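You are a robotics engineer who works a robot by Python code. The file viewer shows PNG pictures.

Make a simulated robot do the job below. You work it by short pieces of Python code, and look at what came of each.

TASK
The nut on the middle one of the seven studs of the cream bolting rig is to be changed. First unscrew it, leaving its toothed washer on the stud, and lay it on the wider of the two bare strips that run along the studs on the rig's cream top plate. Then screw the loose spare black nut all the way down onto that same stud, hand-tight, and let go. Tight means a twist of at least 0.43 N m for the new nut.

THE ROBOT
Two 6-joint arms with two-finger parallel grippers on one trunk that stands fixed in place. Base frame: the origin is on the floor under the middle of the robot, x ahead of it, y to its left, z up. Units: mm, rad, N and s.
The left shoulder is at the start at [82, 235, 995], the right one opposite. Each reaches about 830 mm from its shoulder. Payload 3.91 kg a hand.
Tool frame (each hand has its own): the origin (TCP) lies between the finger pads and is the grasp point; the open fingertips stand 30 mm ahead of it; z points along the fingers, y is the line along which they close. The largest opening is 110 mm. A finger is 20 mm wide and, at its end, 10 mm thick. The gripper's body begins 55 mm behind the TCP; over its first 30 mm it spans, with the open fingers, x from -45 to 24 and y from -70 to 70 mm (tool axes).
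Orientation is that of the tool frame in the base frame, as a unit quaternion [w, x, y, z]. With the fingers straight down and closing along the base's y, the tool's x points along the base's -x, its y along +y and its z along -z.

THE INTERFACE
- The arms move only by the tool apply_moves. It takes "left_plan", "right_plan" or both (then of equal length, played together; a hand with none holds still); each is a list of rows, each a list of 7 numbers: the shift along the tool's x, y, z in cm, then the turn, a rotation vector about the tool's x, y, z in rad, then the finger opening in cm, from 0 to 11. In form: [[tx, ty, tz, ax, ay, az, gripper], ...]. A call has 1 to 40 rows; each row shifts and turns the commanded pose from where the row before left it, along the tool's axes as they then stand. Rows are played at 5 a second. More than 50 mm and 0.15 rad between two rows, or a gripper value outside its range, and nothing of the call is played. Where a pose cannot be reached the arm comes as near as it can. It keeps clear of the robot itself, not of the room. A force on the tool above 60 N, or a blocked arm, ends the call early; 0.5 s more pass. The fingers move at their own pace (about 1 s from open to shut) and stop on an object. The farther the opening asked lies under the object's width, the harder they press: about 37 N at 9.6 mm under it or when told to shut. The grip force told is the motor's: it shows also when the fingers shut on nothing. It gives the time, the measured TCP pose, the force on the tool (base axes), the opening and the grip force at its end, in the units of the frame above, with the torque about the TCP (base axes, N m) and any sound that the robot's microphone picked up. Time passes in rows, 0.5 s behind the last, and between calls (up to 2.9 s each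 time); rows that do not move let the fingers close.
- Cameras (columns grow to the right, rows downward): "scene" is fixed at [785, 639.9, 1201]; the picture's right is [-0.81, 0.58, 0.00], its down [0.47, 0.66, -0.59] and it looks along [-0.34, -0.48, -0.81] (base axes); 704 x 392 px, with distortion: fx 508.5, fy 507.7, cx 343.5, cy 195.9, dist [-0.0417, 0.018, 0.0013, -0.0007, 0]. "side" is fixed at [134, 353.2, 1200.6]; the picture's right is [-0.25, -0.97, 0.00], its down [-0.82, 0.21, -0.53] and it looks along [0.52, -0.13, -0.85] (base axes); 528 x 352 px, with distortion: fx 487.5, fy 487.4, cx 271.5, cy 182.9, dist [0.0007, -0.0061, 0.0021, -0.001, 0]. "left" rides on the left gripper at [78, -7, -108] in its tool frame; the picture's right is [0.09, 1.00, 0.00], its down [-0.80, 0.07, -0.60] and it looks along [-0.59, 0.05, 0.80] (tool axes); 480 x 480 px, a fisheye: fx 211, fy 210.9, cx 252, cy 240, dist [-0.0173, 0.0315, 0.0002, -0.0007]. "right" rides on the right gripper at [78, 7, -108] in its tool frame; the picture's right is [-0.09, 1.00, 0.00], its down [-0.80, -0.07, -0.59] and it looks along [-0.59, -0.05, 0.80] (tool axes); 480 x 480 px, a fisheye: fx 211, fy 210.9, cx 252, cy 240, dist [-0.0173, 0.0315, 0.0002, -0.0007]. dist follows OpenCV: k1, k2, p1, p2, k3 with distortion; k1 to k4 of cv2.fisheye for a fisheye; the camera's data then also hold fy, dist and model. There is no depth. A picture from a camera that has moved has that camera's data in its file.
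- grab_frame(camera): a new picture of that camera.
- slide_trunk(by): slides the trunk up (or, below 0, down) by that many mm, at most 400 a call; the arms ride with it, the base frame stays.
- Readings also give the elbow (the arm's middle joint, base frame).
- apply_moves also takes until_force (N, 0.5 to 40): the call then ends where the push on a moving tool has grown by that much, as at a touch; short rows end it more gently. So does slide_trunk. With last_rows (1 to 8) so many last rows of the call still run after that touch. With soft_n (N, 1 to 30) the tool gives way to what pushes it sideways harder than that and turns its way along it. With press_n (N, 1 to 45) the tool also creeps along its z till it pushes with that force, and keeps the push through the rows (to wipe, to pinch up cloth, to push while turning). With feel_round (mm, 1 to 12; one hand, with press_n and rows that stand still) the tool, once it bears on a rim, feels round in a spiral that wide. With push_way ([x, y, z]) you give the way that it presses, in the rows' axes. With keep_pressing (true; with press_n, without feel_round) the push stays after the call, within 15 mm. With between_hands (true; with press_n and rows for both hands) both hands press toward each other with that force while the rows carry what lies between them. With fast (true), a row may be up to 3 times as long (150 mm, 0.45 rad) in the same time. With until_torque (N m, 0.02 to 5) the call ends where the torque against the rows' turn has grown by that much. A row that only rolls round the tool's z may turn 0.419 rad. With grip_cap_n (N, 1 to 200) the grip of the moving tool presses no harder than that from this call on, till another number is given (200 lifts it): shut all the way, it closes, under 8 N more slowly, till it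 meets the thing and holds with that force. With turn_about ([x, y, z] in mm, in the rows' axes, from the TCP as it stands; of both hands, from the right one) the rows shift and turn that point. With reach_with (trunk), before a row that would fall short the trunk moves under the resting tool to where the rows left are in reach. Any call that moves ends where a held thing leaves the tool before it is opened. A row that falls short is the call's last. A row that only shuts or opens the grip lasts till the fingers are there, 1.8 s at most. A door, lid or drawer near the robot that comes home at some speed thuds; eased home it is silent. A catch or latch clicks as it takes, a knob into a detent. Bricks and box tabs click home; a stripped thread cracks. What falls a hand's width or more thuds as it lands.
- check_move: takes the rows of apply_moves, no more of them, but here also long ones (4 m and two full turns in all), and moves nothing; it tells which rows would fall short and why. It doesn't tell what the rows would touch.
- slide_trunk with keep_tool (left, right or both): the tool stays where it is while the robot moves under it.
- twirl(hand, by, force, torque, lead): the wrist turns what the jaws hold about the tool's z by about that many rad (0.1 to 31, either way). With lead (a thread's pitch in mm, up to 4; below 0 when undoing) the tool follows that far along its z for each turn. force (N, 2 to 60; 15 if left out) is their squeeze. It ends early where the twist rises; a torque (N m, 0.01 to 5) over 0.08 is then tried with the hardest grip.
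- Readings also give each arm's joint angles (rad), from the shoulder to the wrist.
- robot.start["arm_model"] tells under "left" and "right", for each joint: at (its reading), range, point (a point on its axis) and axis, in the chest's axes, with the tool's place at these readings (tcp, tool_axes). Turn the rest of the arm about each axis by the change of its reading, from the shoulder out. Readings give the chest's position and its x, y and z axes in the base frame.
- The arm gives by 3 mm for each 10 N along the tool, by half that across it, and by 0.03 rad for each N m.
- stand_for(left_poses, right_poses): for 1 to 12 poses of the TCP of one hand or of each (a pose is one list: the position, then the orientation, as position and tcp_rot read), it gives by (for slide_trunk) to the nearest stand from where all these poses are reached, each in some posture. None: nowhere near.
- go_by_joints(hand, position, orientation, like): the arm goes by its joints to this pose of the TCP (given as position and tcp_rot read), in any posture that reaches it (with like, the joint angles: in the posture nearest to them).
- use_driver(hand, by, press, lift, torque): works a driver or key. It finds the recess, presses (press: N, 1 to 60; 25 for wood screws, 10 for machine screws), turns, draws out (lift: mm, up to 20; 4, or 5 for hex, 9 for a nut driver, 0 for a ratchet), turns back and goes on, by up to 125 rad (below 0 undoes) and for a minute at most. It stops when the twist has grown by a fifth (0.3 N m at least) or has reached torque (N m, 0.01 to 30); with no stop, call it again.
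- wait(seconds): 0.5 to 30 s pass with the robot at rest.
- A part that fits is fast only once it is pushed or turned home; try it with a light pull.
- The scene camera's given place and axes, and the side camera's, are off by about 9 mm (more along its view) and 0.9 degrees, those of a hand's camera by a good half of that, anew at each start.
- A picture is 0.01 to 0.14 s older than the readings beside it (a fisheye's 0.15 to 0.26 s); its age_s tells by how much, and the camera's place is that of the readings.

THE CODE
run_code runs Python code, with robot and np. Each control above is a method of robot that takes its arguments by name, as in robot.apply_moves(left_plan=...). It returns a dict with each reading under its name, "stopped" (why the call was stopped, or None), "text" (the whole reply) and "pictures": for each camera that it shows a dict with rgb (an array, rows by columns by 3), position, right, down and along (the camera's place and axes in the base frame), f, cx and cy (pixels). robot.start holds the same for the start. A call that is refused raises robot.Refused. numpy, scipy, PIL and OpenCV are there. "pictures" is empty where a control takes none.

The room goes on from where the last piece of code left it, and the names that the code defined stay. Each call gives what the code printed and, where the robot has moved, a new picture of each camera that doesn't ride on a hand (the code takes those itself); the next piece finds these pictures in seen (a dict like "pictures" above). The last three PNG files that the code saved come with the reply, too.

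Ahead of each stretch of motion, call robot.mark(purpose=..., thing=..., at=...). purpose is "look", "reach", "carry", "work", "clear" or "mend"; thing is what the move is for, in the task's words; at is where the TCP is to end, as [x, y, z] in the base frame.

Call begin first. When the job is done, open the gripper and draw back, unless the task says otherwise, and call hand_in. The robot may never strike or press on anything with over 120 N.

Request:
begin()

```text
The code runs in /workdir/runs/start0.
time_s: 0.0
left_position: [406.7, 438.3, 651.9]
left_tcp_rot: [-0.001, 0.0, 1.0, -0.001]
left_wrist_force: [-0.2, -0.7, 0.3]
left_wrist_torque: [0.02, 0.04, -0.02]
left_width: 109.8
left_finger_force: 0.2
left_joint angles: [0.101, 0.86, 0.0, 1.897, 0.911, -1.873, 0.281]
left_elbow: [131.5, 498.4, 769.1]
right_position: [599.0, 15.8, 711.3]
right_tcp_rot: [-0.001, 0.001, 1.0, 0.0]
right_wrist_force: [0.7, 0.4, 0.3]
right_wrist_torque: [0.0, 0.03, -0.01]
right_width: 110.2
right_finger_force: 0.1
right_joint angles: [0.939, -0.305, 0.0, 1.101, -0.099, -1.998, 0.4]
right_elbow: [344.6, -94.6, 802.7]
trunk travel left (down, up): [-490.0, 450.0]
chest position: [4.0, 2.4, 994.8]
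chest axes: [[1.0, 0.0, -0.0039], [0.0, 1.0, -0.0023], [0.0039, 0.0023, 1.0]]
at 0 s; pictures: scene, side
```

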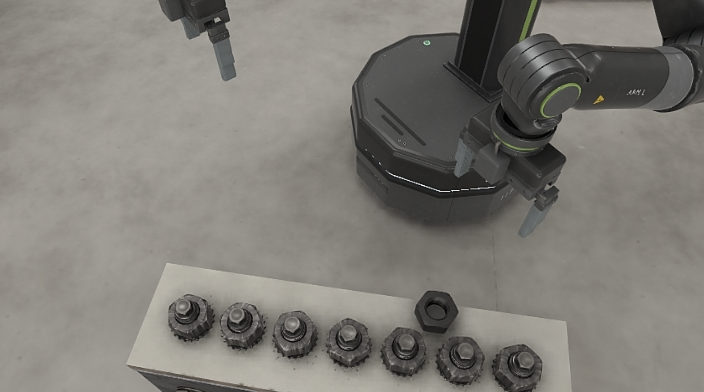

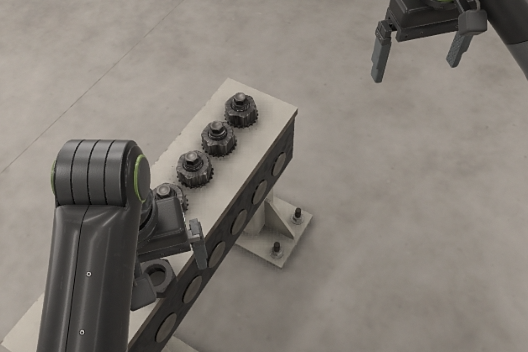

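```python
from PIL import Image
import cv2, json
print(robot.start.keys())
for k,v in robot.start.items():
    if k not in('pictures',): print(k, v)
P=robot.start['pictures']
for k,v in P.items():
    print(k,{a:(b if a!='rgb' else b.shape) for a,b in v.items()})
def save(img,name,s=1,box=None):
    im=Image.fromarray(np.asarray(img).astype(np.uint8))
    if box: im=im.crop(box)
    im=im.resize((int(im.width*s),int(im.height*s)),Image.BICUBIC)
    im.save(name)
save(P['scene']['rgb'],'a.png',3,(110,240,600,392))
gl=robot.grab_frame(camera='left'); gr=robot.grab_frame(camera='right')
print(gl.keys()); print(gl['text'])
save(gl['pictures']['left']['rgb'],'b.png',2); save(gr['pictures']['right']['rgb'],'c.png',2)
```

```text
dict_keys(['stopped', 'text', 'time_s', 'left_position', 'left_tcp_rot', 'left_wrist_force', 'left_wrist_torque', 'left_width', 'left_finger_force', 'left_joint angles', 'left_elbow', 'right_position', 'right_tcp_rot', 'right_wrist_force', 'right_wrist_torque', 'right_width', 'right_finger_force', 'right_joint angles', 'right_elbow', 'trunk travel left (down, up)', 'chest position', 'chest axes', 'pictures', 'arm_model'])
stopped None
text time_s: 0.0
left_position: [406.7, 438.3, 651.9]
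left_tcp_rot: [-0.001, 0.0, 1.0, -0.001]
left_wrist_force: [-0.2, -0.7, 0.3]
left_wrist_torque: [0.02, 0.04, -0.02]
left_width: 109.8
left_finger_force: 0.2
left_joint angles: [0.101, 0.86, 0.0, 1.897, 0.911, -1.873, 0.281]
left_elbow: [131.5, 498.4, 769.1]
right_position: [599.0, 15.8, 711.3]
right_tcp_rot: [-0.001, 0.001, 1.0, 0.0]
right_wrist_force: [0.7, 0.4, 0.3]
right_wrist_torque: [0.0, 0.03, -0.01]
right_width: 110.2
right_finger_force: 0.1
right_joint angles: [0.939, -0.305, 0.0, 1.101, -0.099, -1.998, 0.4]
right_elbow: [344.6, -94.6, 802.7]
trunk travel left (down, up): [-490.0, 450.0]
chest position: [4.0, 2.4, 994.8]
chest axes: [[1.0, 0.0, -0.0039], [0.0, 1.0, -0.0023], [0.0039, 0.0023, 1.0]]
time_s 0.0
left_position [406.7, 438.3, 651.9]
left_tcp_rot [-0.001, 0.0, 1.0, -0.001]
left_wrist_force [-0.2, -0.7, 0.3]
left_wrist_torque [0.02, 0.04, -0.02]
left_width 109.8
left_finger_force 0.2
left_joint angles [0.101, 0.86, 0.0, 1.897, 0.911, -1.873, 0.281]
left_elbow [131.5, 498.4, 769.1]
right_position [599.0, 15.8, 711.3]
right_tcp_rot [-0.001, 0.001, 1.0, 0.0]
right_wrist_force [0.7, 0.4, 0.3]
right_wrist_torque [0.0, 0.03, -0.01]
right_width 110.2
right_finger_force 0.1
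right_joint angles [0.939, -0.305, 0.0, 1.101, -0.099, -1.998, 0.4]
right_elbow [344.6, -94.6, 802.7]
trunk travel left (down, up) [-490.0, 450.0]
chest position [4.0, 2.4, 994.8]
chest axes [[1.0, 0.0, -0.0039], [0.0, 1.0, -0.0023], [0.0039, 0.0023, 1.0]]
arm_model {'left': {'at': [0.10071, 0.8601, 0.0, 1.89647, 0.91106, -1.87274, 0.28152], 'range': [[-1.15192, 2.96706], [-0.40143, 2.56563], [0.0, 0.0], [0.03491, 2.51327], [-2.86234, 2.86234], [-2.00713, 2.00713], [-3.00197, 3.00197]], 'point': [[76.1, 162.7, 0.9], [77.9, 232.7, 1.1], [86.8, 312.3, -66.7], [127.5, 497.6, -223.1], [220.4, 487.1, -206.6], [400.8, 434.5, -146.9], [401.2, 434.7, -201.9]], 'axis': [[0.001, -0.9683, -0.2497], [0.9946, -0.0251, 0.1011], [0.0, 0.0, 0.0], [0.0605, -0.6513, -0.7564], [-0.9151, 0.2664, -0.3026], [-0.2779, -0.9606, -0.0053], [-0.0067, -0.0036, 1.0]], 'slides': [False, False, False, False, False, False, False], 'tcp': [402.1, 435.2, -336.9], 'tool_axes': [[-1.0, 0.0001, -0.0067], [0.0001, 1.0, 0.0036], [0.0067, 0.0036, -1.0]]}, 'right': {'at': [0.93811, -0.30456, 0.0, 1.10078, -0.10036, -1.99788, 0.39881], 'range': [[-1.15192, 2.96706], [-0.40143, 2.56563], [0.0, 0.0], [0.03491, 2.51327], [-2.86234, 2.86234], [-2.00713, 2.00713], [-3.00197, 3.00197]], 'point': [[76.1, -167.3, 0.1], [90.1, -235.6, 6.8], [162.3, -194.9, -57.6], [342.6, -96.1, -192.3], [427.2, -58.3, -171.3], [592.0, 11.0, -88.2], [592.4, 11.2, -143.2]], 'axis': [[-0.001, -0.9695, 0.2451], [-0.5883, -0.1977, -0.7841], [0.0, 0.0, 0.0], [0.425, -0.9005, -0.0918], [0.8361, 0.3517, 0.4211], [0.3881, -0.9216, -0.001], [0.0066, 0.0039, -1.0]], 'slides': [False, False, False, False, False, False, False], 'tcp': [593.3, 11.8, -278.2], 'tool_axes': [[-1.0, 0.0003, -0.0066], [0.0002, 1.0, 0.0039], [0.0066, 0.0039, -1.0]]}}
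scene {'position': array([ 785. ,  639.9, 1201. ]), 'right': array([-0.8112,  0.5848,  0.    ]), 'down': array([ 0.4737,  0.657 , -0.5865]), 'along': array([-0.343 , -0.4758, -0.8099]), 'f': 508.5, 'cx': 343.5, 'cy': 195.9, 'fy': 507.7, 'dist': array([-0.0417,  0.018 ,  0.0013, -0.0007,  0.    ]), 'model': 'radial', 'age_s': 0.036, 'rgb': (392, 704, 3)}
right {'position': array([521.5,  22.1, 819.9]), 'right': array([ 0.0881,  0.9961, -0.0021]), 'down': array([ 0.8019, -0.0696,  0.5933]), 'along': array([ 0.5909, -0.0539, -0.8049]), 'f': 211.0, 'cx': 252.0, 'cy': 240.0, 'fy': 210.9, 'dist': array([-0.0173,  0.0315,  0.0002, -0.0007]), 'model': 'fisheye', 'age_s': 0.205, 'rgb': (480, 480, 3)}
left {'position': array([328.6, 432.4, 760.9]), 'right': array([-8.87e-02,  9.96e-01,  1.00e-04]), 'down': array([0.8018, 0.0715, 0.5934]), 'along': array([ 0.5911,  0.0527, -0.805 ]), 'f': 211.0, 'cx': 252.0, 'cy': 240.0, 'fy': 210.9, 'dist': array([-0.0173,  0.0315,  0.0002, -0.0007]), 'model': 'fisheye', 'age_s': 0.199, 'rgb': (480, 480, 3)}
side {'position': array([ 134. ,  353.2, 1200.6]), 'right': array([-0.2526, -0.9676,  0.    ]), 'down': array([-0.8179,  0.2135, -0.5343]), 'along': array([ 0.517 , -0.1349, -0.8453]), 'f': 487.5, 'cx': 271.5, 'cy': 182.9, 'fy': 487.4, 'dist': array([ 0.0007, -0.0061,  0.0021, -0.001 ,  0.    ]), 'model': 'radial', 'age_s': 0.044, 'rgb': (352, 528, 3)}
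dict_keys(['stopped', 'text', 'taken', 'pictures'])
taken
at 0 s; pictures: a.png, b.png, c.png
```

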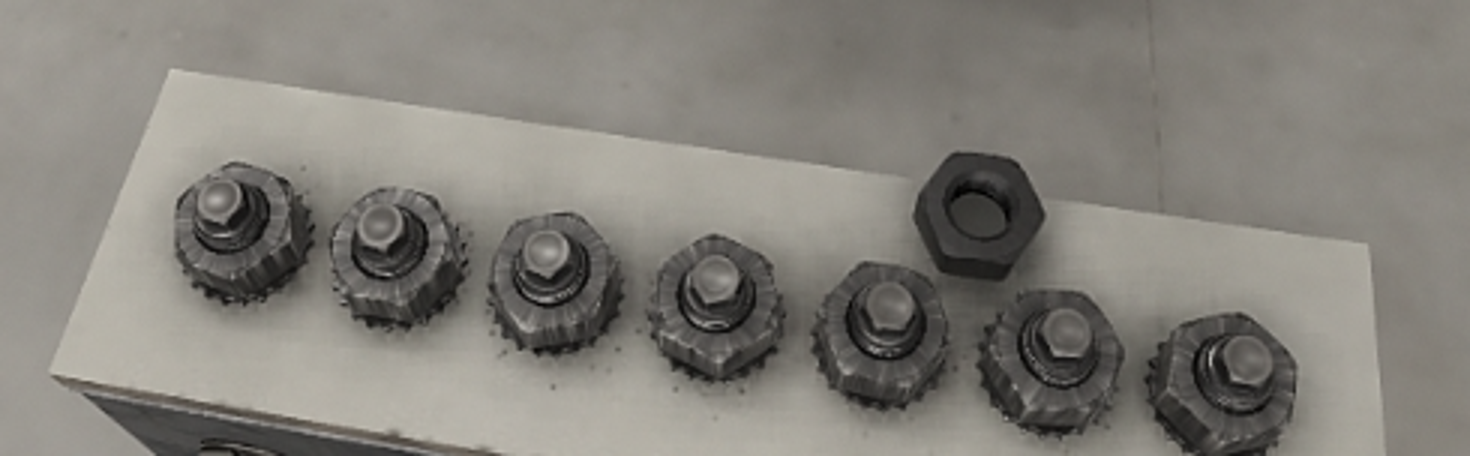

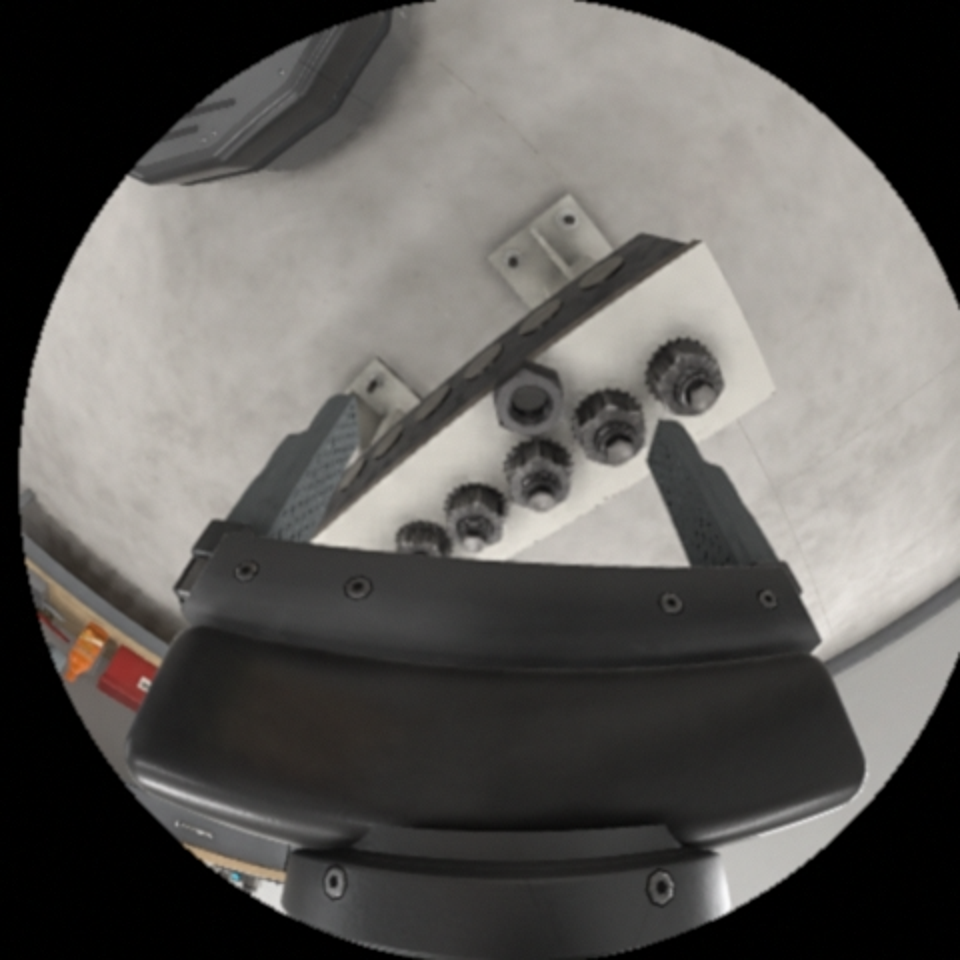

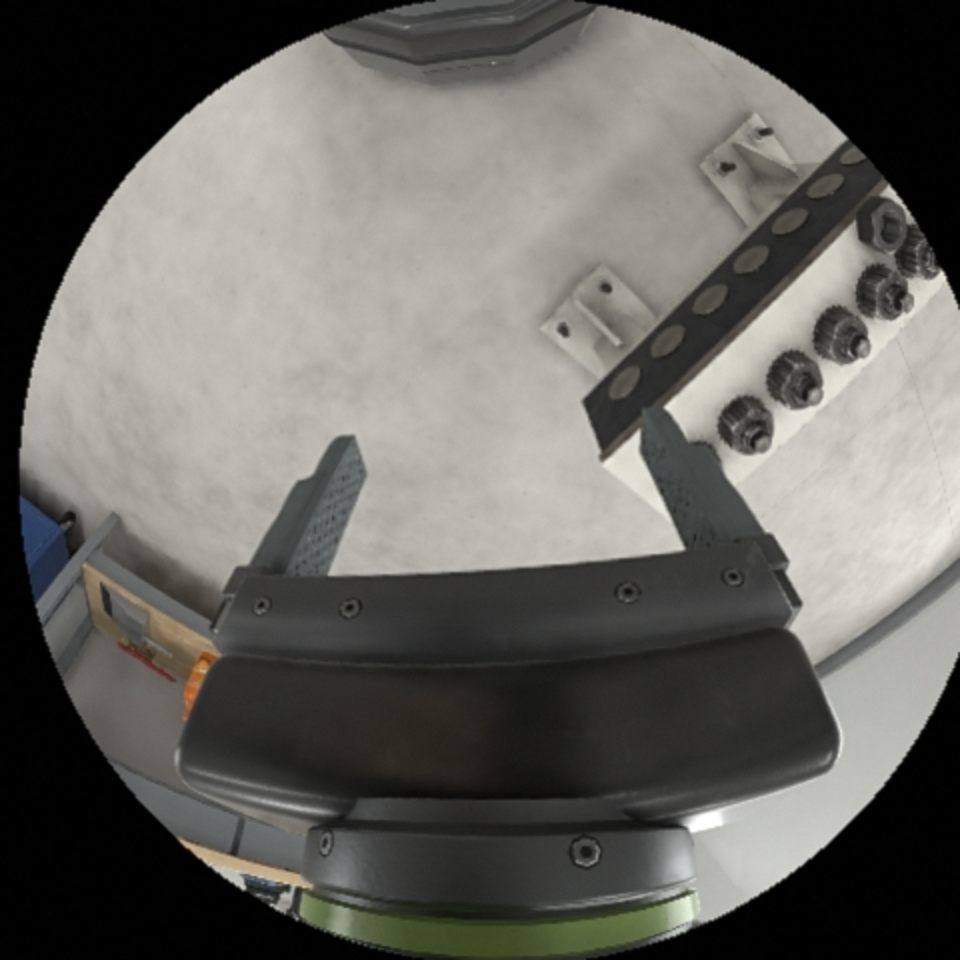

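```python
from scipy.spatial.transform import Rotation as Rot
from scipy.optimize import least_squares
from PIL import ImageDraw
def KD(c):
    return np.array([[c['f'],0,c['cx']],[0,c.get('fy',c['f']),c['cy']],[0,0,1.]]), np.array(c['dist'],float)
def Rc(c):
    M=np.array([c['right'],c['down'],c['along']],float)
    U,S,Vt=np.linalg.svd(M); return U@Vt
def ray(c,uv):
    K,D=KD(c); p=np.array(uv,float).reshape(1,1,2)
    n=(cv2.fisheye.undistortPoints(p,K,D) if c['model']=='fisheye' else cv2.undistortPoints(p,K,D)).ravel()
    d=Rc(c).T@np.array([n[0],n[1],1]); return np.array(c['position'],float),d/np.linalg.norm(d)
def proj(c,X):
    X=np.atleast_2d(np.array(X,float)); K,D=KD(c)
    Xc=(X-c['position'])@Rc(c).T
    if c['model']=='fisheye':
        r=np.hypot(Xc[:,0],Xc[:,1]); th=np.arctan2(r,Xc[:,2])
        td=th*(1+D[0]*th**2+D[1]*th**4+D[2]*th**6+D[3]*th**8)
        return np.stack([K[0,0]*td*Xc[:,0]/r+K[0,2],K[1,1]*td*Xc[:,1]/r+K[1,2]],1)
    return cv2.projectPoints(Xc.reshape(-1,1,3),np.zeros(3),np.zeros(3),K,D)[0].reshape(-1,2)
def tri(obs):
    A=np.zeros((3,3));b=np.zeros(3);rs=[ray(c,uv) for c,uv in obs]
    for o,d in rs:
        M=np.eye(3)-np.outer(d,d);A+=M;b+=M@o
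    X=np.linalg.solve(A,b)
    return X,[round(float(np.linalg.norm(np.cross(X-o,d))),1) for o,d in rs]
def onz(c,uv,z):
    o,d=ray(c,uv); return o+d*(z-o[2])/d[2]
def crop(c,name,box,s,pts=None,lines=None,grid=10,gain=1.0):
    im=Image.fromarray(np.clip(np.asarray(c['rgb']).astype(float)*gain,0,255).astype(np.uint8)).crop(box)
    im=im.resize((int(im.width*s),int(im.height*s)),Image.BICUBIC)
    d=ImageDraw.Draw(im)
    T=lambda p:((p[0]+.5-box[0])*s,(p[1]+.5-box[1])*s)
    if grid:
        for u in range((box[0]//grid+1)*grid,box[2],grid):
            x=T((u,0))[0]; d.line([(x,0),(x,8)],fill='yellow'); d.text((x-8,9),str(u),fill='yellow')
        for v in range((box[1]//grid+1)*grid,box[3],grid):
            y=T((0,v))[1]; d.line([(0,y),(8,y)],fill='yellow'); d.text((10,y-5),str(v),fill='yellow')
    if pts is not None:
        for p in proj(c,pts):
            x,y=T(p); d.ellipse([x-2,y-2,x+2,y+2],fill='red')
    if lines is not None:
        for i,L in enumerate(lines):
            d.line([T(p) for p in proj(c,L)],fill=['red','cyan','lime','orange','magenta'][i%5])
    im.save(name)
P0=P
crop(P['side'],'a.png',(130,60,330,320),5)
crop(P['left'],'b.png',(180,100,400,290),6)
crop(P['right'],'c.png',(280,80,480,280),6)
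```

```text
at 0 s; pictures: a.png, b.png, c.png
```

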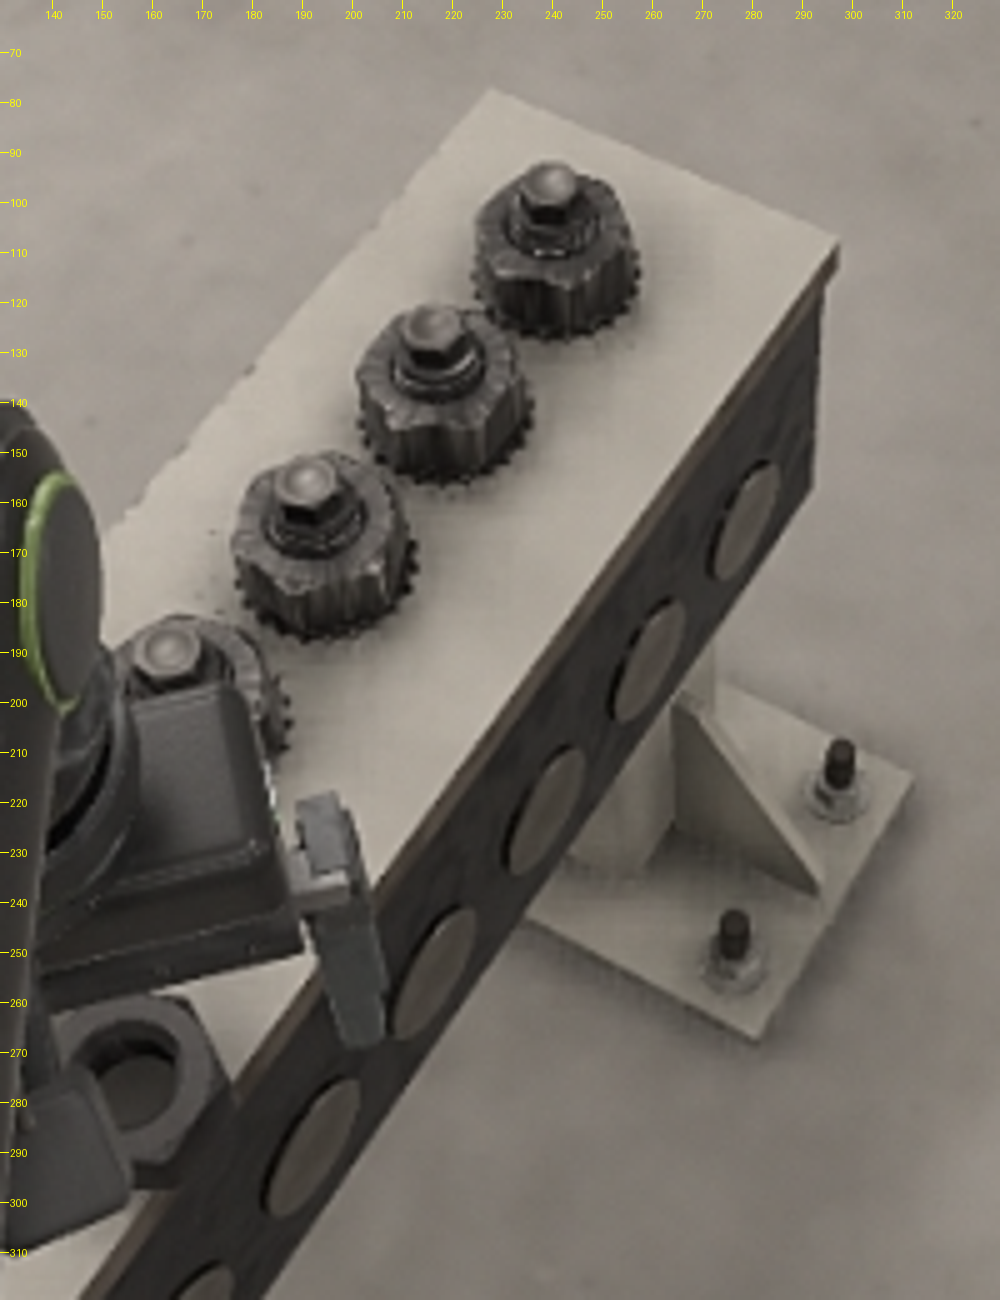

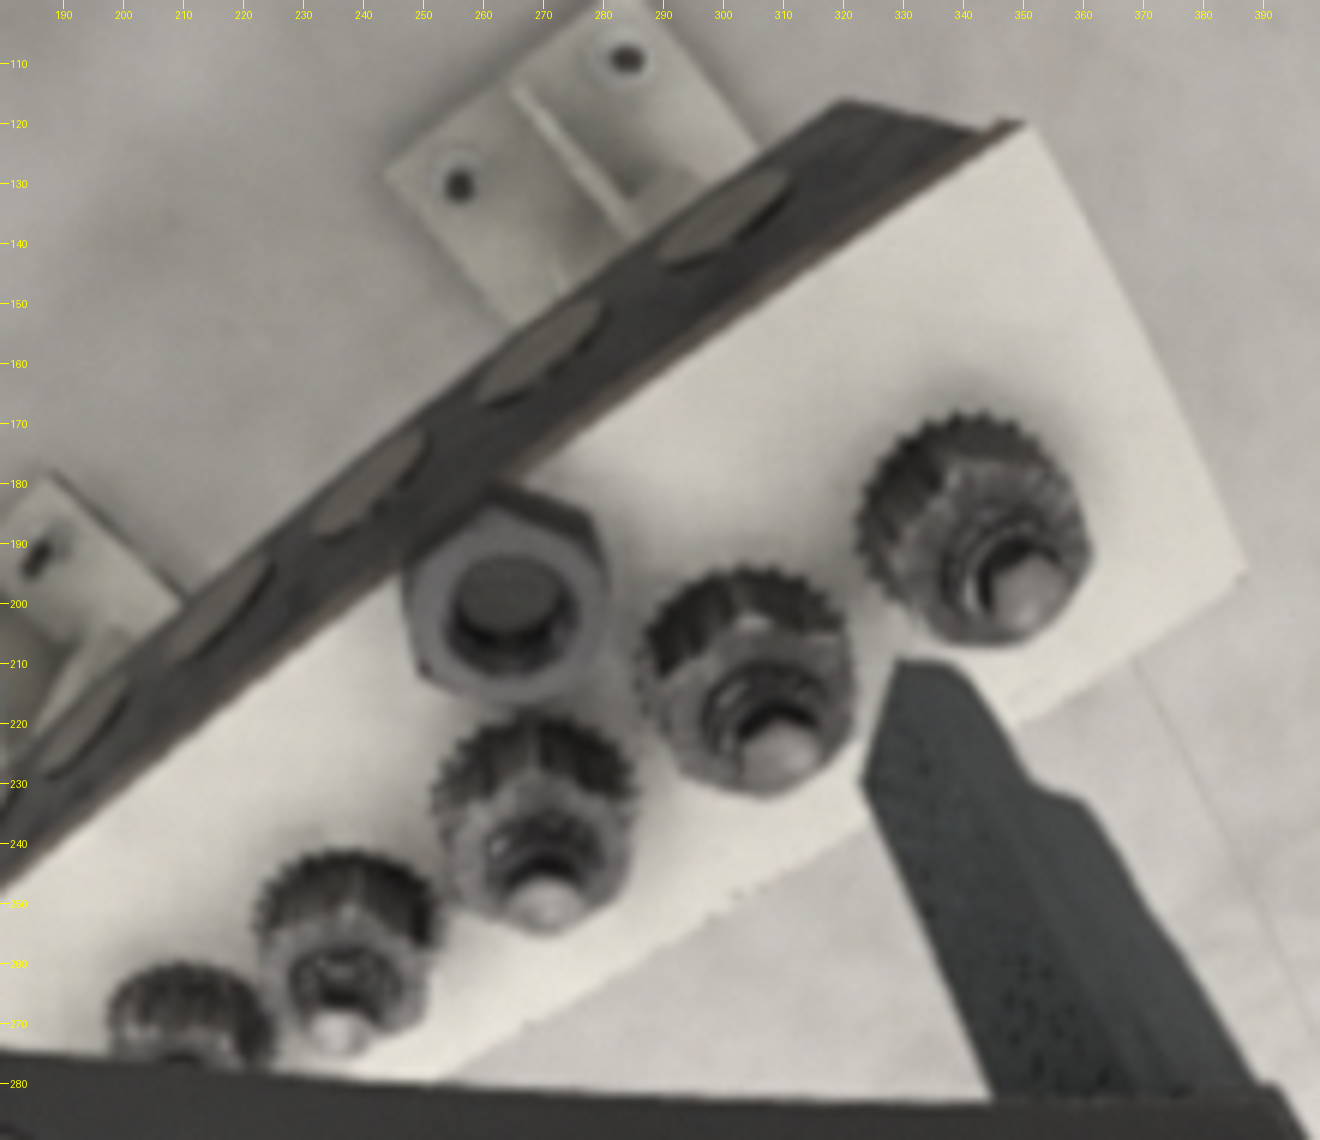

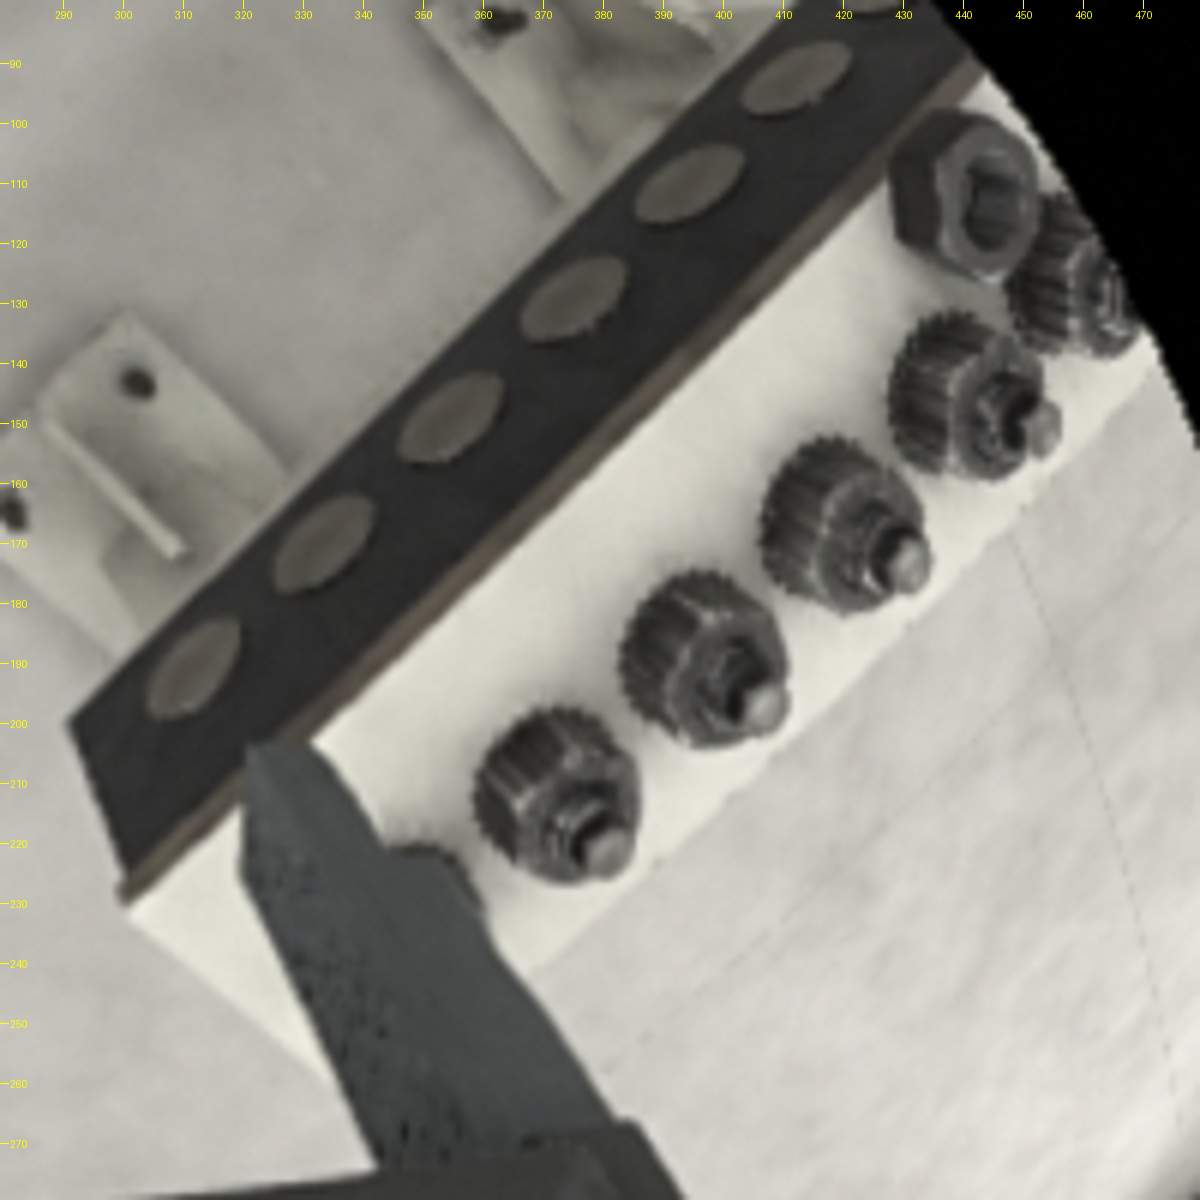

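```python
obs={
's1':{'scene':(182.2,305.8),'side':(239.7,96)},
's2':{'scene':(235.2,313.8),'side':(216.5,125),'right':(380.3,222)},
's3':{'scene':(291.8,323),'side':(191,155.5),'right':(407,198)},
's4':{'scene':(347.7,331.2),'side':(162.5,190),'right':(431,174),'left':(236,271.5)},
's5':{'scene':(405.3,340),'right':(453.5,151),'left':(270.3,250)},
's6':{'scene':(464.7,349.3),'left':(309.3,225)},
's7':{'scene':(525.5,358),'left':(351,198)},
'cA':{'scene':(166,262.5),'side':(297.3,107),'right':(300.5,231)},
'cB':{'scene':(126,364),'side':(227.5,77)},
'cC':{'scene':(565.5,320.8),'left':(351,120)},
'sp':{'scene':(436,308.6),'side':(154.5,275.5),'left':(264.7,202),'right':(444.3,113)},
}
for k,o in obs.items():
    X,e=tri([(P[c],uv) for c,uv in o.items()]); print(k,X.round(1),e)
def adj(c,p):
    d=dict(c); R=Rot.from_rotvec(p[3:]).as_matrix(); M=Rc(c)@R.T
    d['position']=np.array(c['position'])+p[:3]; d['right'],d['down'],d['along']=M; return d
cams=['scene','side','left','right']; keys=list(obs)
def res(p):
    C={c:adj(P[c],p[6*i:6*i+6]) for i,c in enumerate(cams)}
    X=p[24:].reshape(-1,3); r=[]
    for j,k in enumerate(keys):
        for c,uv in obs[k].items(): r+=list((proj(C[c],X[j])[0]-uv)/0.6)
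    for i,c in enumerate(cams):
        s=1 if i<2 else .55
        r+=list(p[6*i:6*i+3]/(5.5*s))+list(p[6*i+3:6*i+6]/(0.009*s))
    for j in range(1,6): r+=list((X[j-1]+X[j+1]-2*X[j])/0.3)
    r+=[(X[0,2]-X[6,2])/.3,(X[7,2]-X[8,2])/.3,(X[7,2]-X[9,2])/.3]
    return np.array(r)
p0=np.r_[np.zeros(24),np.concatenate([tri([(P[c],uv) for c,uv in obs[k].items()])[0] for k in keys])]
s=least_squares(res,p0,x_scale='jac'); print(s.cost)
print(s.x[:24].reshape(4,6).round(3))
sd=np.sqrt(np.diag(np.linalg.inv(s.jac.T@s.jac)))
for j,k in enumerate(keys): print(k,s.x[24+3*j:27+3*j].round(1),sd[24+3*j:27+3*j].round(1))
C0={c:adj(P[c],s.x[6*i:6*i+6]) for i,c in enumerate(cams)}
XX={k:s.x[24+3*j:27+3*j] for j,k in enumerate(keys)}
crop(P['scene'],'a.png',(300,280,480,392),8)
```

```text
s1 [797.3 242.  472.9] [5.2, 5.2]
s2 [745.8 295.1 464.3] [7.7, 10.9, 12.7]
s3 [685.5 356.7 463.3] [9.7, 8.9, 13.9]
s4 [626.  420.4 461.6] [12.8, 7.6, 15.5, 7.1]
s5 [566.  478.8 463.3] [12.5, 14.3, 8.1]
s6 [497.3 540.5 479. ] [0.1, 0.1]
s7 [438.1 599.6 481. ] [2.5, 2.5]
cA [792.4 116.6 414.9] [5.0, 10.8, 10.5]
cB [911.9 247.4 414.7] [5.1, 5.1]
cC [319.5 592.4 431.9] [4.8, 4.8]
sp [483.8 462.3 428.8] [14.8, 5.8, 7.6, 16.7]
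12.05910777210153
[[ 6.943e+00  4.280e+00 -4.325e+00  9.000e-03 -1.800e-02  6.000e-03]
 [ 2.763e+00 -1.281e+00  1.636e+00  1.000e-03 -6.000e-03 -2.000e-03]
 [ 2.680e-01 -1.653e+00 -1.441e+00 -2.000e-03  0.000e+00 -0.000e+00]
 [-3.204e+00  7.460e-01  2.254e+00  4.000e-03  4.000e-03  1.000e-03]]
s1 [822.9 240.9 453.3] [3.8 2.7 3.9]
s2 [760.8 302.2 453.3] [3.4 2.5 3.9]
s3 [698.6 363.6 453.3] [3.1 2.5 3.9]
s4 [636.4 424.9 453.3] [2.8 2.5 3.9]
s5 [574.2 486.4 453.2] [2.6 2.7 3.9]
s6 [512.  547.9 453.3] [2.5 2.9 3.9]
s7 [449.7 609.5 453.3] [2.5 3.2 3.9]
cA [813.2 117.9 394.2] [4.2 3.  4.8]
cB [940.9 246.9 394.2] [4.8 3.  4.8]
cC [322.4 603.  394.2] [2.9 3.4 4.8]
sp [492.  466.8 419.4] [2.5 2.7 4.3]
at 0 s; pictures: a.png
```

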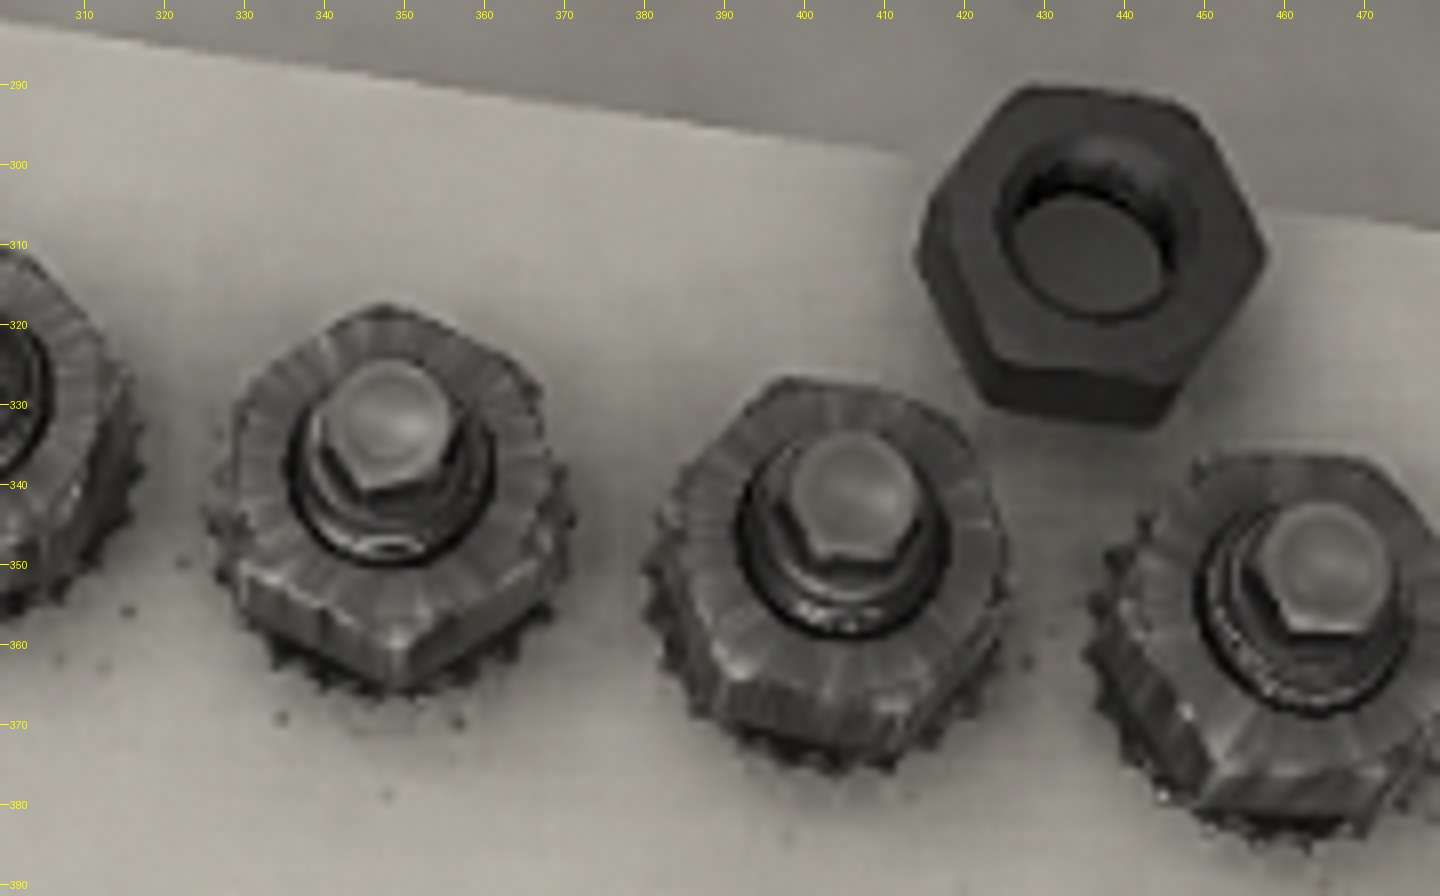

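```python
def rect(c,ctr,z,half,s,name=None,gain=1.0,grid=10):
    n=int(2*half*s); g=(np.arange(n)+.5)/s-half
    # image: up = +x, left = +y
    Xg=ctr[0]-g[:,None]+0*g[None,:]; Yg=ctr[1]-g[None,:]+0*g[:,None]
    uv=proj(c,np.stack([Xg.ravel(),Yg.ravel(),np.full(n*n,z)],1)).astype(np.float32)
    im=cv2.remap(np.asarray(c['rgb']).astype(np.uint8),uv[:,0].reshape(n,n),uv[:,1].reshape(n,n),cv2.INTER_CUBIC)
    im=Image.fromarray(np.clip(im*float(gain),0,255).astype(np.uint8)); d=ImageDraw.Draw(im)
    for x in range(int((ctr[0]-half)//grid+1)*grid,int(ctr[0]+half),grid):
        v=(ctr[0]-x+half)*s; d.line([(0,v),(8,v)],fill='yellow'); d.text((10,v-5),'x%d'%x,fill='yellow')
    for y in range(int((ctr[1]-half)//grid+1)*grid,int(ctr[1]+half),grid):
        u=(ctr[1]-y+half)*s; d.line([(u,0),(u,8)],fill='yellow'); d.text((u-8,10),'%d'%y,fill='yellow')
    if name: im.save(name)
    return im
c=C0['scene']
f=lambda x,y:(300+x/8-.5,280+y/8-.5)
for nm,pts,z in [('spare',[(1022,84),(1188,102),(1270,252),(1176,380),(998,366),(924,215)],418),('mid',[(385,302),(540,385),(556,556),(398,650),(238,572),(236,402)],422)]:
    V=np.array([onz(c,f(*p),z) for p in pts]); m=V.mean(0); print(nm,m.round(1),np.linalg.norm(V-m,axis=1).round(1),np.degrees(np.arctan2(*(V-m)[:,1::-1].T)).round(1)%60)
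for p in [(995,225),(1200,235),(1098,130),(1098,325)]: print(onz(c,f(*p),419).round(1))
rect(c,(630,420),394,330,1.6,'a.png',grid=50)
def Rdown(yaw):
    return Rot.from_euler('z',yaw)*Rot.from_quat([0,1,0,0])
def q_of(R):
    x,y,z,w=R.as_quat(); return [w,x,y,z]
def R_of(q): return Rot.from_quat([q[1],q[2],q[3],q[0]])
for yaw in [-135,-90,-45,0,45,90,135]:
    poses=[[636,425,430]+q_of(Rdown(np.radians(yaw))),[636,425,520]+q_of(Rdown(np.radians(yaw))),[492,467,425]+q_of(Rdown(np.radians(yaw)))]
    print(yaw,robot.stand_for(left_poses=poses)['text'])
```

```text
spare [490.1 467.1 418. ] [34.5 35.6 34.9 33.8 36.  34.8] [15.  16.7 16.9 16.5 16.1 18.4]
mid [636.1 426.1 422. ] [35.5 34.4 35.2 33.9 35.1 34.1] [56.6 56.5 57.7 56.1 56.9 58.5]
[506.2 454.4 419. ]
[474.1 480.2 419. ]
[475.7 451.  419. ]
[503.4 482.5 419. ]
-135 by: None
-90 by: None
-45 by: None
0 by: None
45 by: None
90 by: None
135 by: None
at 0 s; pictures: scene, side, a.png
```

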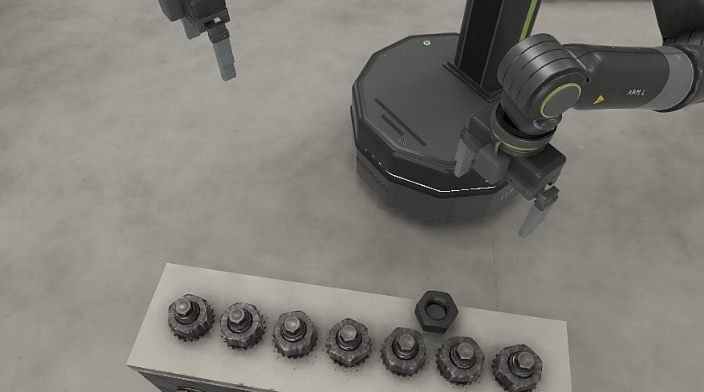

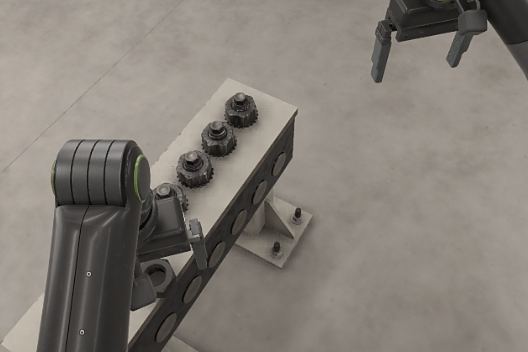

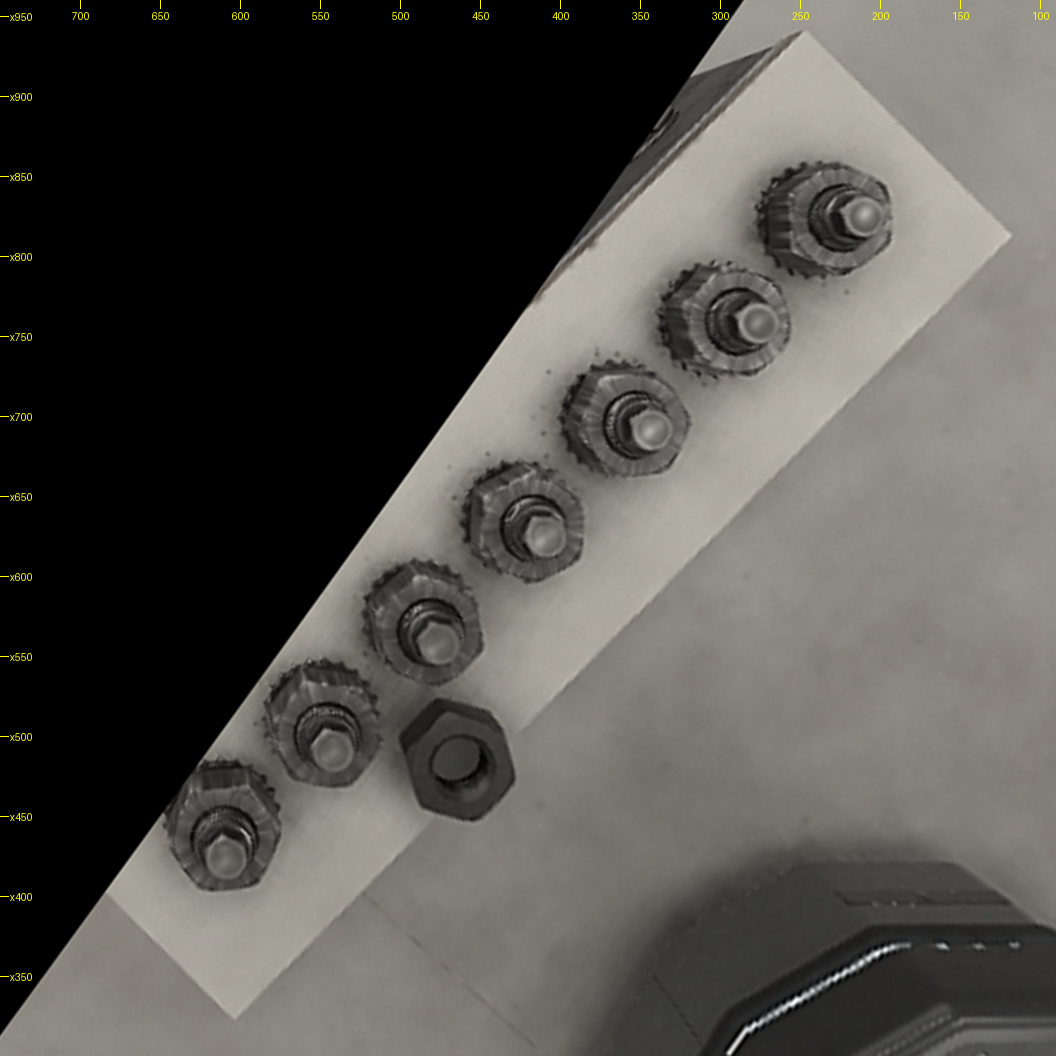

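```python
r=robot.stand_for(left_poses=[[406.7,438.3,651.9,0,0,1,0]]); print(r)
for p in [[636,425,430],[636,425,520],[492,467,425],[636,425,650]]:
    print(p,robot.stand_for(left_poses=[p+[0,0,1,0]]))
print(q_of(Rdown(0)))
print(robot.check_move(left_plan=[[-22.9,-1.3,13,0,0,0,11],[0,0,9,0,0,0,11]])['text'])
AM=robot.start['arm_model']['left']
CH0=np.array(robot.start['chest position']); CA=np.array(robot.start['chest axes']).T
def fk(q,dz=0,full=False):
    T=np.eye(4); pts=[]
    for i in range(7):
        a=np.array(AM['axis'][i]); p=np.array(AM['point'][i]); pts.append((T@np.r_[p,1])[:3])
        if np.linalg.norm(a)<.5: continue
        R=Rot.from_rotvec(a/np.linalg.norm(a)*(q[i]-AM['at'][i])).as_matrix()
        M=np.eye(4);M[:3,:3]=R;M[:3,3]=p-R@p;T=T@M
    o=CH0+[0,0,dz]
    pos=o+CA@(T@np.r_[AM['tcp'],1])[:3]; R=CA@T[:3,:3]@np.array(AM['tool_axes']).T
    if full: return pos,R,np.array([o+CA@p for p in pts])
    return pos,R
lo=np.array(AM['range'])[:,0]-1e-6; hi=np.array(AM['range'])[:,1]+1e-6
def ik(p,R,dz,q0):
    def f(q):
        a,b=fk(q,dz); return np.r_[(a-p),200*Rot.from_matrix(b@R.as_matrix().T).as_rotvec()]
    s=least_squares(f,np.clip(q0,lo+1e-7,hi-1e-7),bounds=(lo,hi)); return s.x,np.linalg.norm(s.fun)
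print(fk(AM['at']))
for dz in [-150,-200,-250,-300,-350]:
    for p in [[636,425,430],[636,425,520],[492,467,425]]:
        q,e=ik(p,Rdown(0),dz,np.array(AM['at'])); print(dz,p,q.round(2),round(e,1),fk(q,dz,True)[2][3].round(0))
```

```text
{'stopped': None, 'text': 'by: 0.0', 'by': 0.0, 'pictures': {}}
[636, 425, 430] {'stopped': None, 'text': 'by: -300.0', 'by': -300.0, 'pictures': {}}
[636, 425, 520] {'stopped': None, 'text': 'by: -200.0', 'by': -200.0, 'pictures': {}}
[492, 467, 425] {'stopped': None, 'text': 'by: -200.0', 'by': -200.0, 'pictures': {}}
[636, 425, 650] {'stopped': None, 'text': 'by: -100.0', 'by': -100.0, 'pictures': {}}
[np.float64(0.0), np.float64(0.0), np.float64(1.0), np.float64(0.0)]
left hand would fall short: row 1, 2 (row 1: the arm is stretched; short by 4.0 mm and 0.0 rad; the last pose is in reach with the trunk moved by -100.0 mm; with reach_with the robot looks for a place from which the rows are in reach)
(array([404.78609, 436.82513, 655.33085]), array([[-1.00002613e+00,  1.14040000e-04,  2.80000000e-03],
       [ 8.45900000e-05,  1.00000828e+00,  1.30000000e-03],
       [-2.80023000e-03,  1.29961000e-03, -1.00003441e+00]]))
-150 [636, 425, 430] [ 0.81  0.47  0.    0.64  0.4  -1.51 -0.19] 0.0 [354. 362. 655.]
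-150 [636, 425, 520] [ 0.82  0.53  0.    0.91  0.45 -1.79 -0.12] 0.0 [352. 381. 666.]
-150 [492, 467, 425] [ 0.31  0.65  0.    1.37  0.64 -1.72 -0.04] 0.0 [204. 442. 589.]
-200 [636, 425, 430] [ 0.8   0.5   0.    0.82  0.42 -1.68 -0.15] 0.0 [350. 373. 608.]
-200 [636, 425, 520] [ 0.86  0.57  0.    0.99  0.47 -1.9  -0.1 ] 0.0 [358. 389. 632.]
-200 [492, 467, 425] [ 0.34  0.72  0.    1.48  0.72 -1.83  0.02] 0.0 [207. 460. 556.]
-250 [636, 425, 430] [ 0.83  0.54  0.    0.93  0.45 -1.81 -0.12] 0.0 [353. 383. 569.]
-250 [636, 425, 520] [ 0.92  0.6   0.    1.03  0.5  -2.   -0.08] 1.2 [367. 395. 603.]
-250 [492, 467, 425] [ 0.38  0.79  0.    1.56  0.81 -1.92  0.09] 0.0 [215. 477. 527.]
-300 [636, 425, 430] [ 0.87  0.57  0.    1.    0.48 -1.93 -0.09] 0.0 [360. 390. 536.]
-300 [636, 425, 520] [ 0.99  0.63  0.    1.01  0.54 -2.01 -0.09] 21.5 [377. 400. 580.]
-300 [492, 467, 425] [ 0.43  0.86  0.    1.62  0.91 -2.    0.15] 1.5 [224. 493. 502.]
-350 [636, 425, 430] [ 0.93  0.61  0.    1.03  0.51 -2.01 -0.08] 4.8 [369. 396. 508.]
-350 [636, 425, 520] [ 1.15  0.65  0.    0.83  0.49 -2.01 -0.15] 39.8 [399. 392. 577.]
-350 [492, 467, 425] [ 0.46  0.97  0.    1.67  1.05 -2.01  0.22] 12.8 [222. 514. 483.]
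at 0 s; pictures: scene, side
```

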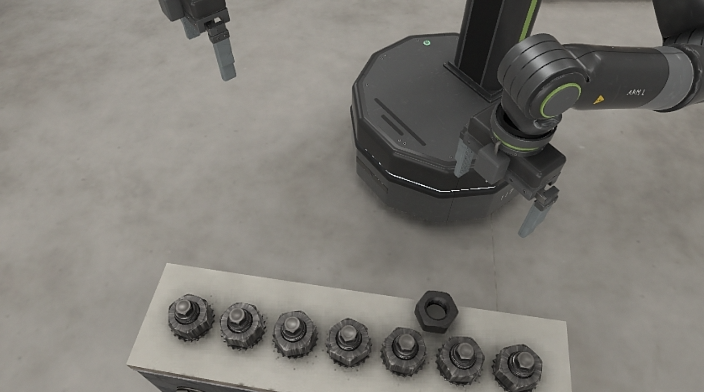

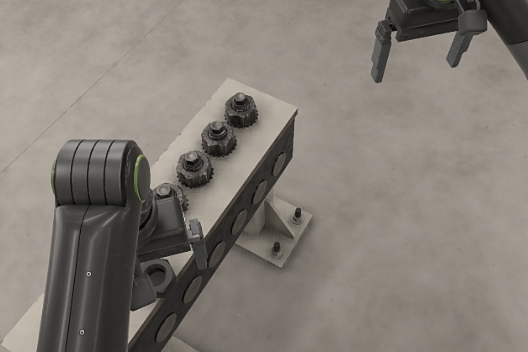

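```python
st=dict(robot.start)
def cur(): return np.array(st['left_position'],float),R_of(st['left_tcp_rot'])
def rows_through(p0,R0,poses):
    rows=[]
    for p,R,g in poses:
        t=R0.inv().apply(np.array(p,float)-p0)/10; a=(R0.inv()*R).as_rotvec()
        rows.append([*map(float,t),*map(float,a),float(g)]); p0=np.array(p,float);R0=R
    return rows
D=np.radians
p0,R0=cur()
for dz in (170,200):
    ps=[([636,425,510+dz],Rdown(D(-63)),8),([636,425,432+dz],Rdown(D(-63)),8),([636,425,432+dz],Rdown(D(50)),8),([636,425,432+dz],Rdown(D(160)),8),([636,425,432+dz],Rdown(D(10)),8),([636,425,432+dz],Rdown(D(-140)),8),([636,425,500+dz],Rdown(D(-140)),8),([491,467,428+dz],Rdown(D(-100)),8)]
    print(robot.check_move(left_plan=rows_through(p0,R0,ps))['text'])
def fing(p,R,w):
    L=[]
    for sg in(1,-1):
        L.append(p+R.apply([[10,sg*w/2,30],[10,sg*(w/2+10),30],[-10,sg*(w/2+10),30],[-10,sg*w/2,30],[10,sg*w/2,30],[10,sg*w/2,0],[10,sg*(w/2+10),0],[-10,sg*(w/2+10),0],[-10,sg*w/2,0],[10,sg*w/2,0]]))
    return L
pr=np.array(st['right_position']);Rr=R_of(st['right_tcp_rot'])
crop(C0['side'],'a.png',(355,0,495,100),9,lines=fing(pr,Rr,110))
crop(P['left'],'b.png',(100,180,420,300),4,lines=fing(p0,R0,110))
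crop(C0['scene'],'c.png',(440,120,580,250),7,lines=fing(p0,R0,110))
```

```text
every row is in reach
every row is in reach
at 0 s; pictures: scene, side, a.png, b.png, c.png
```

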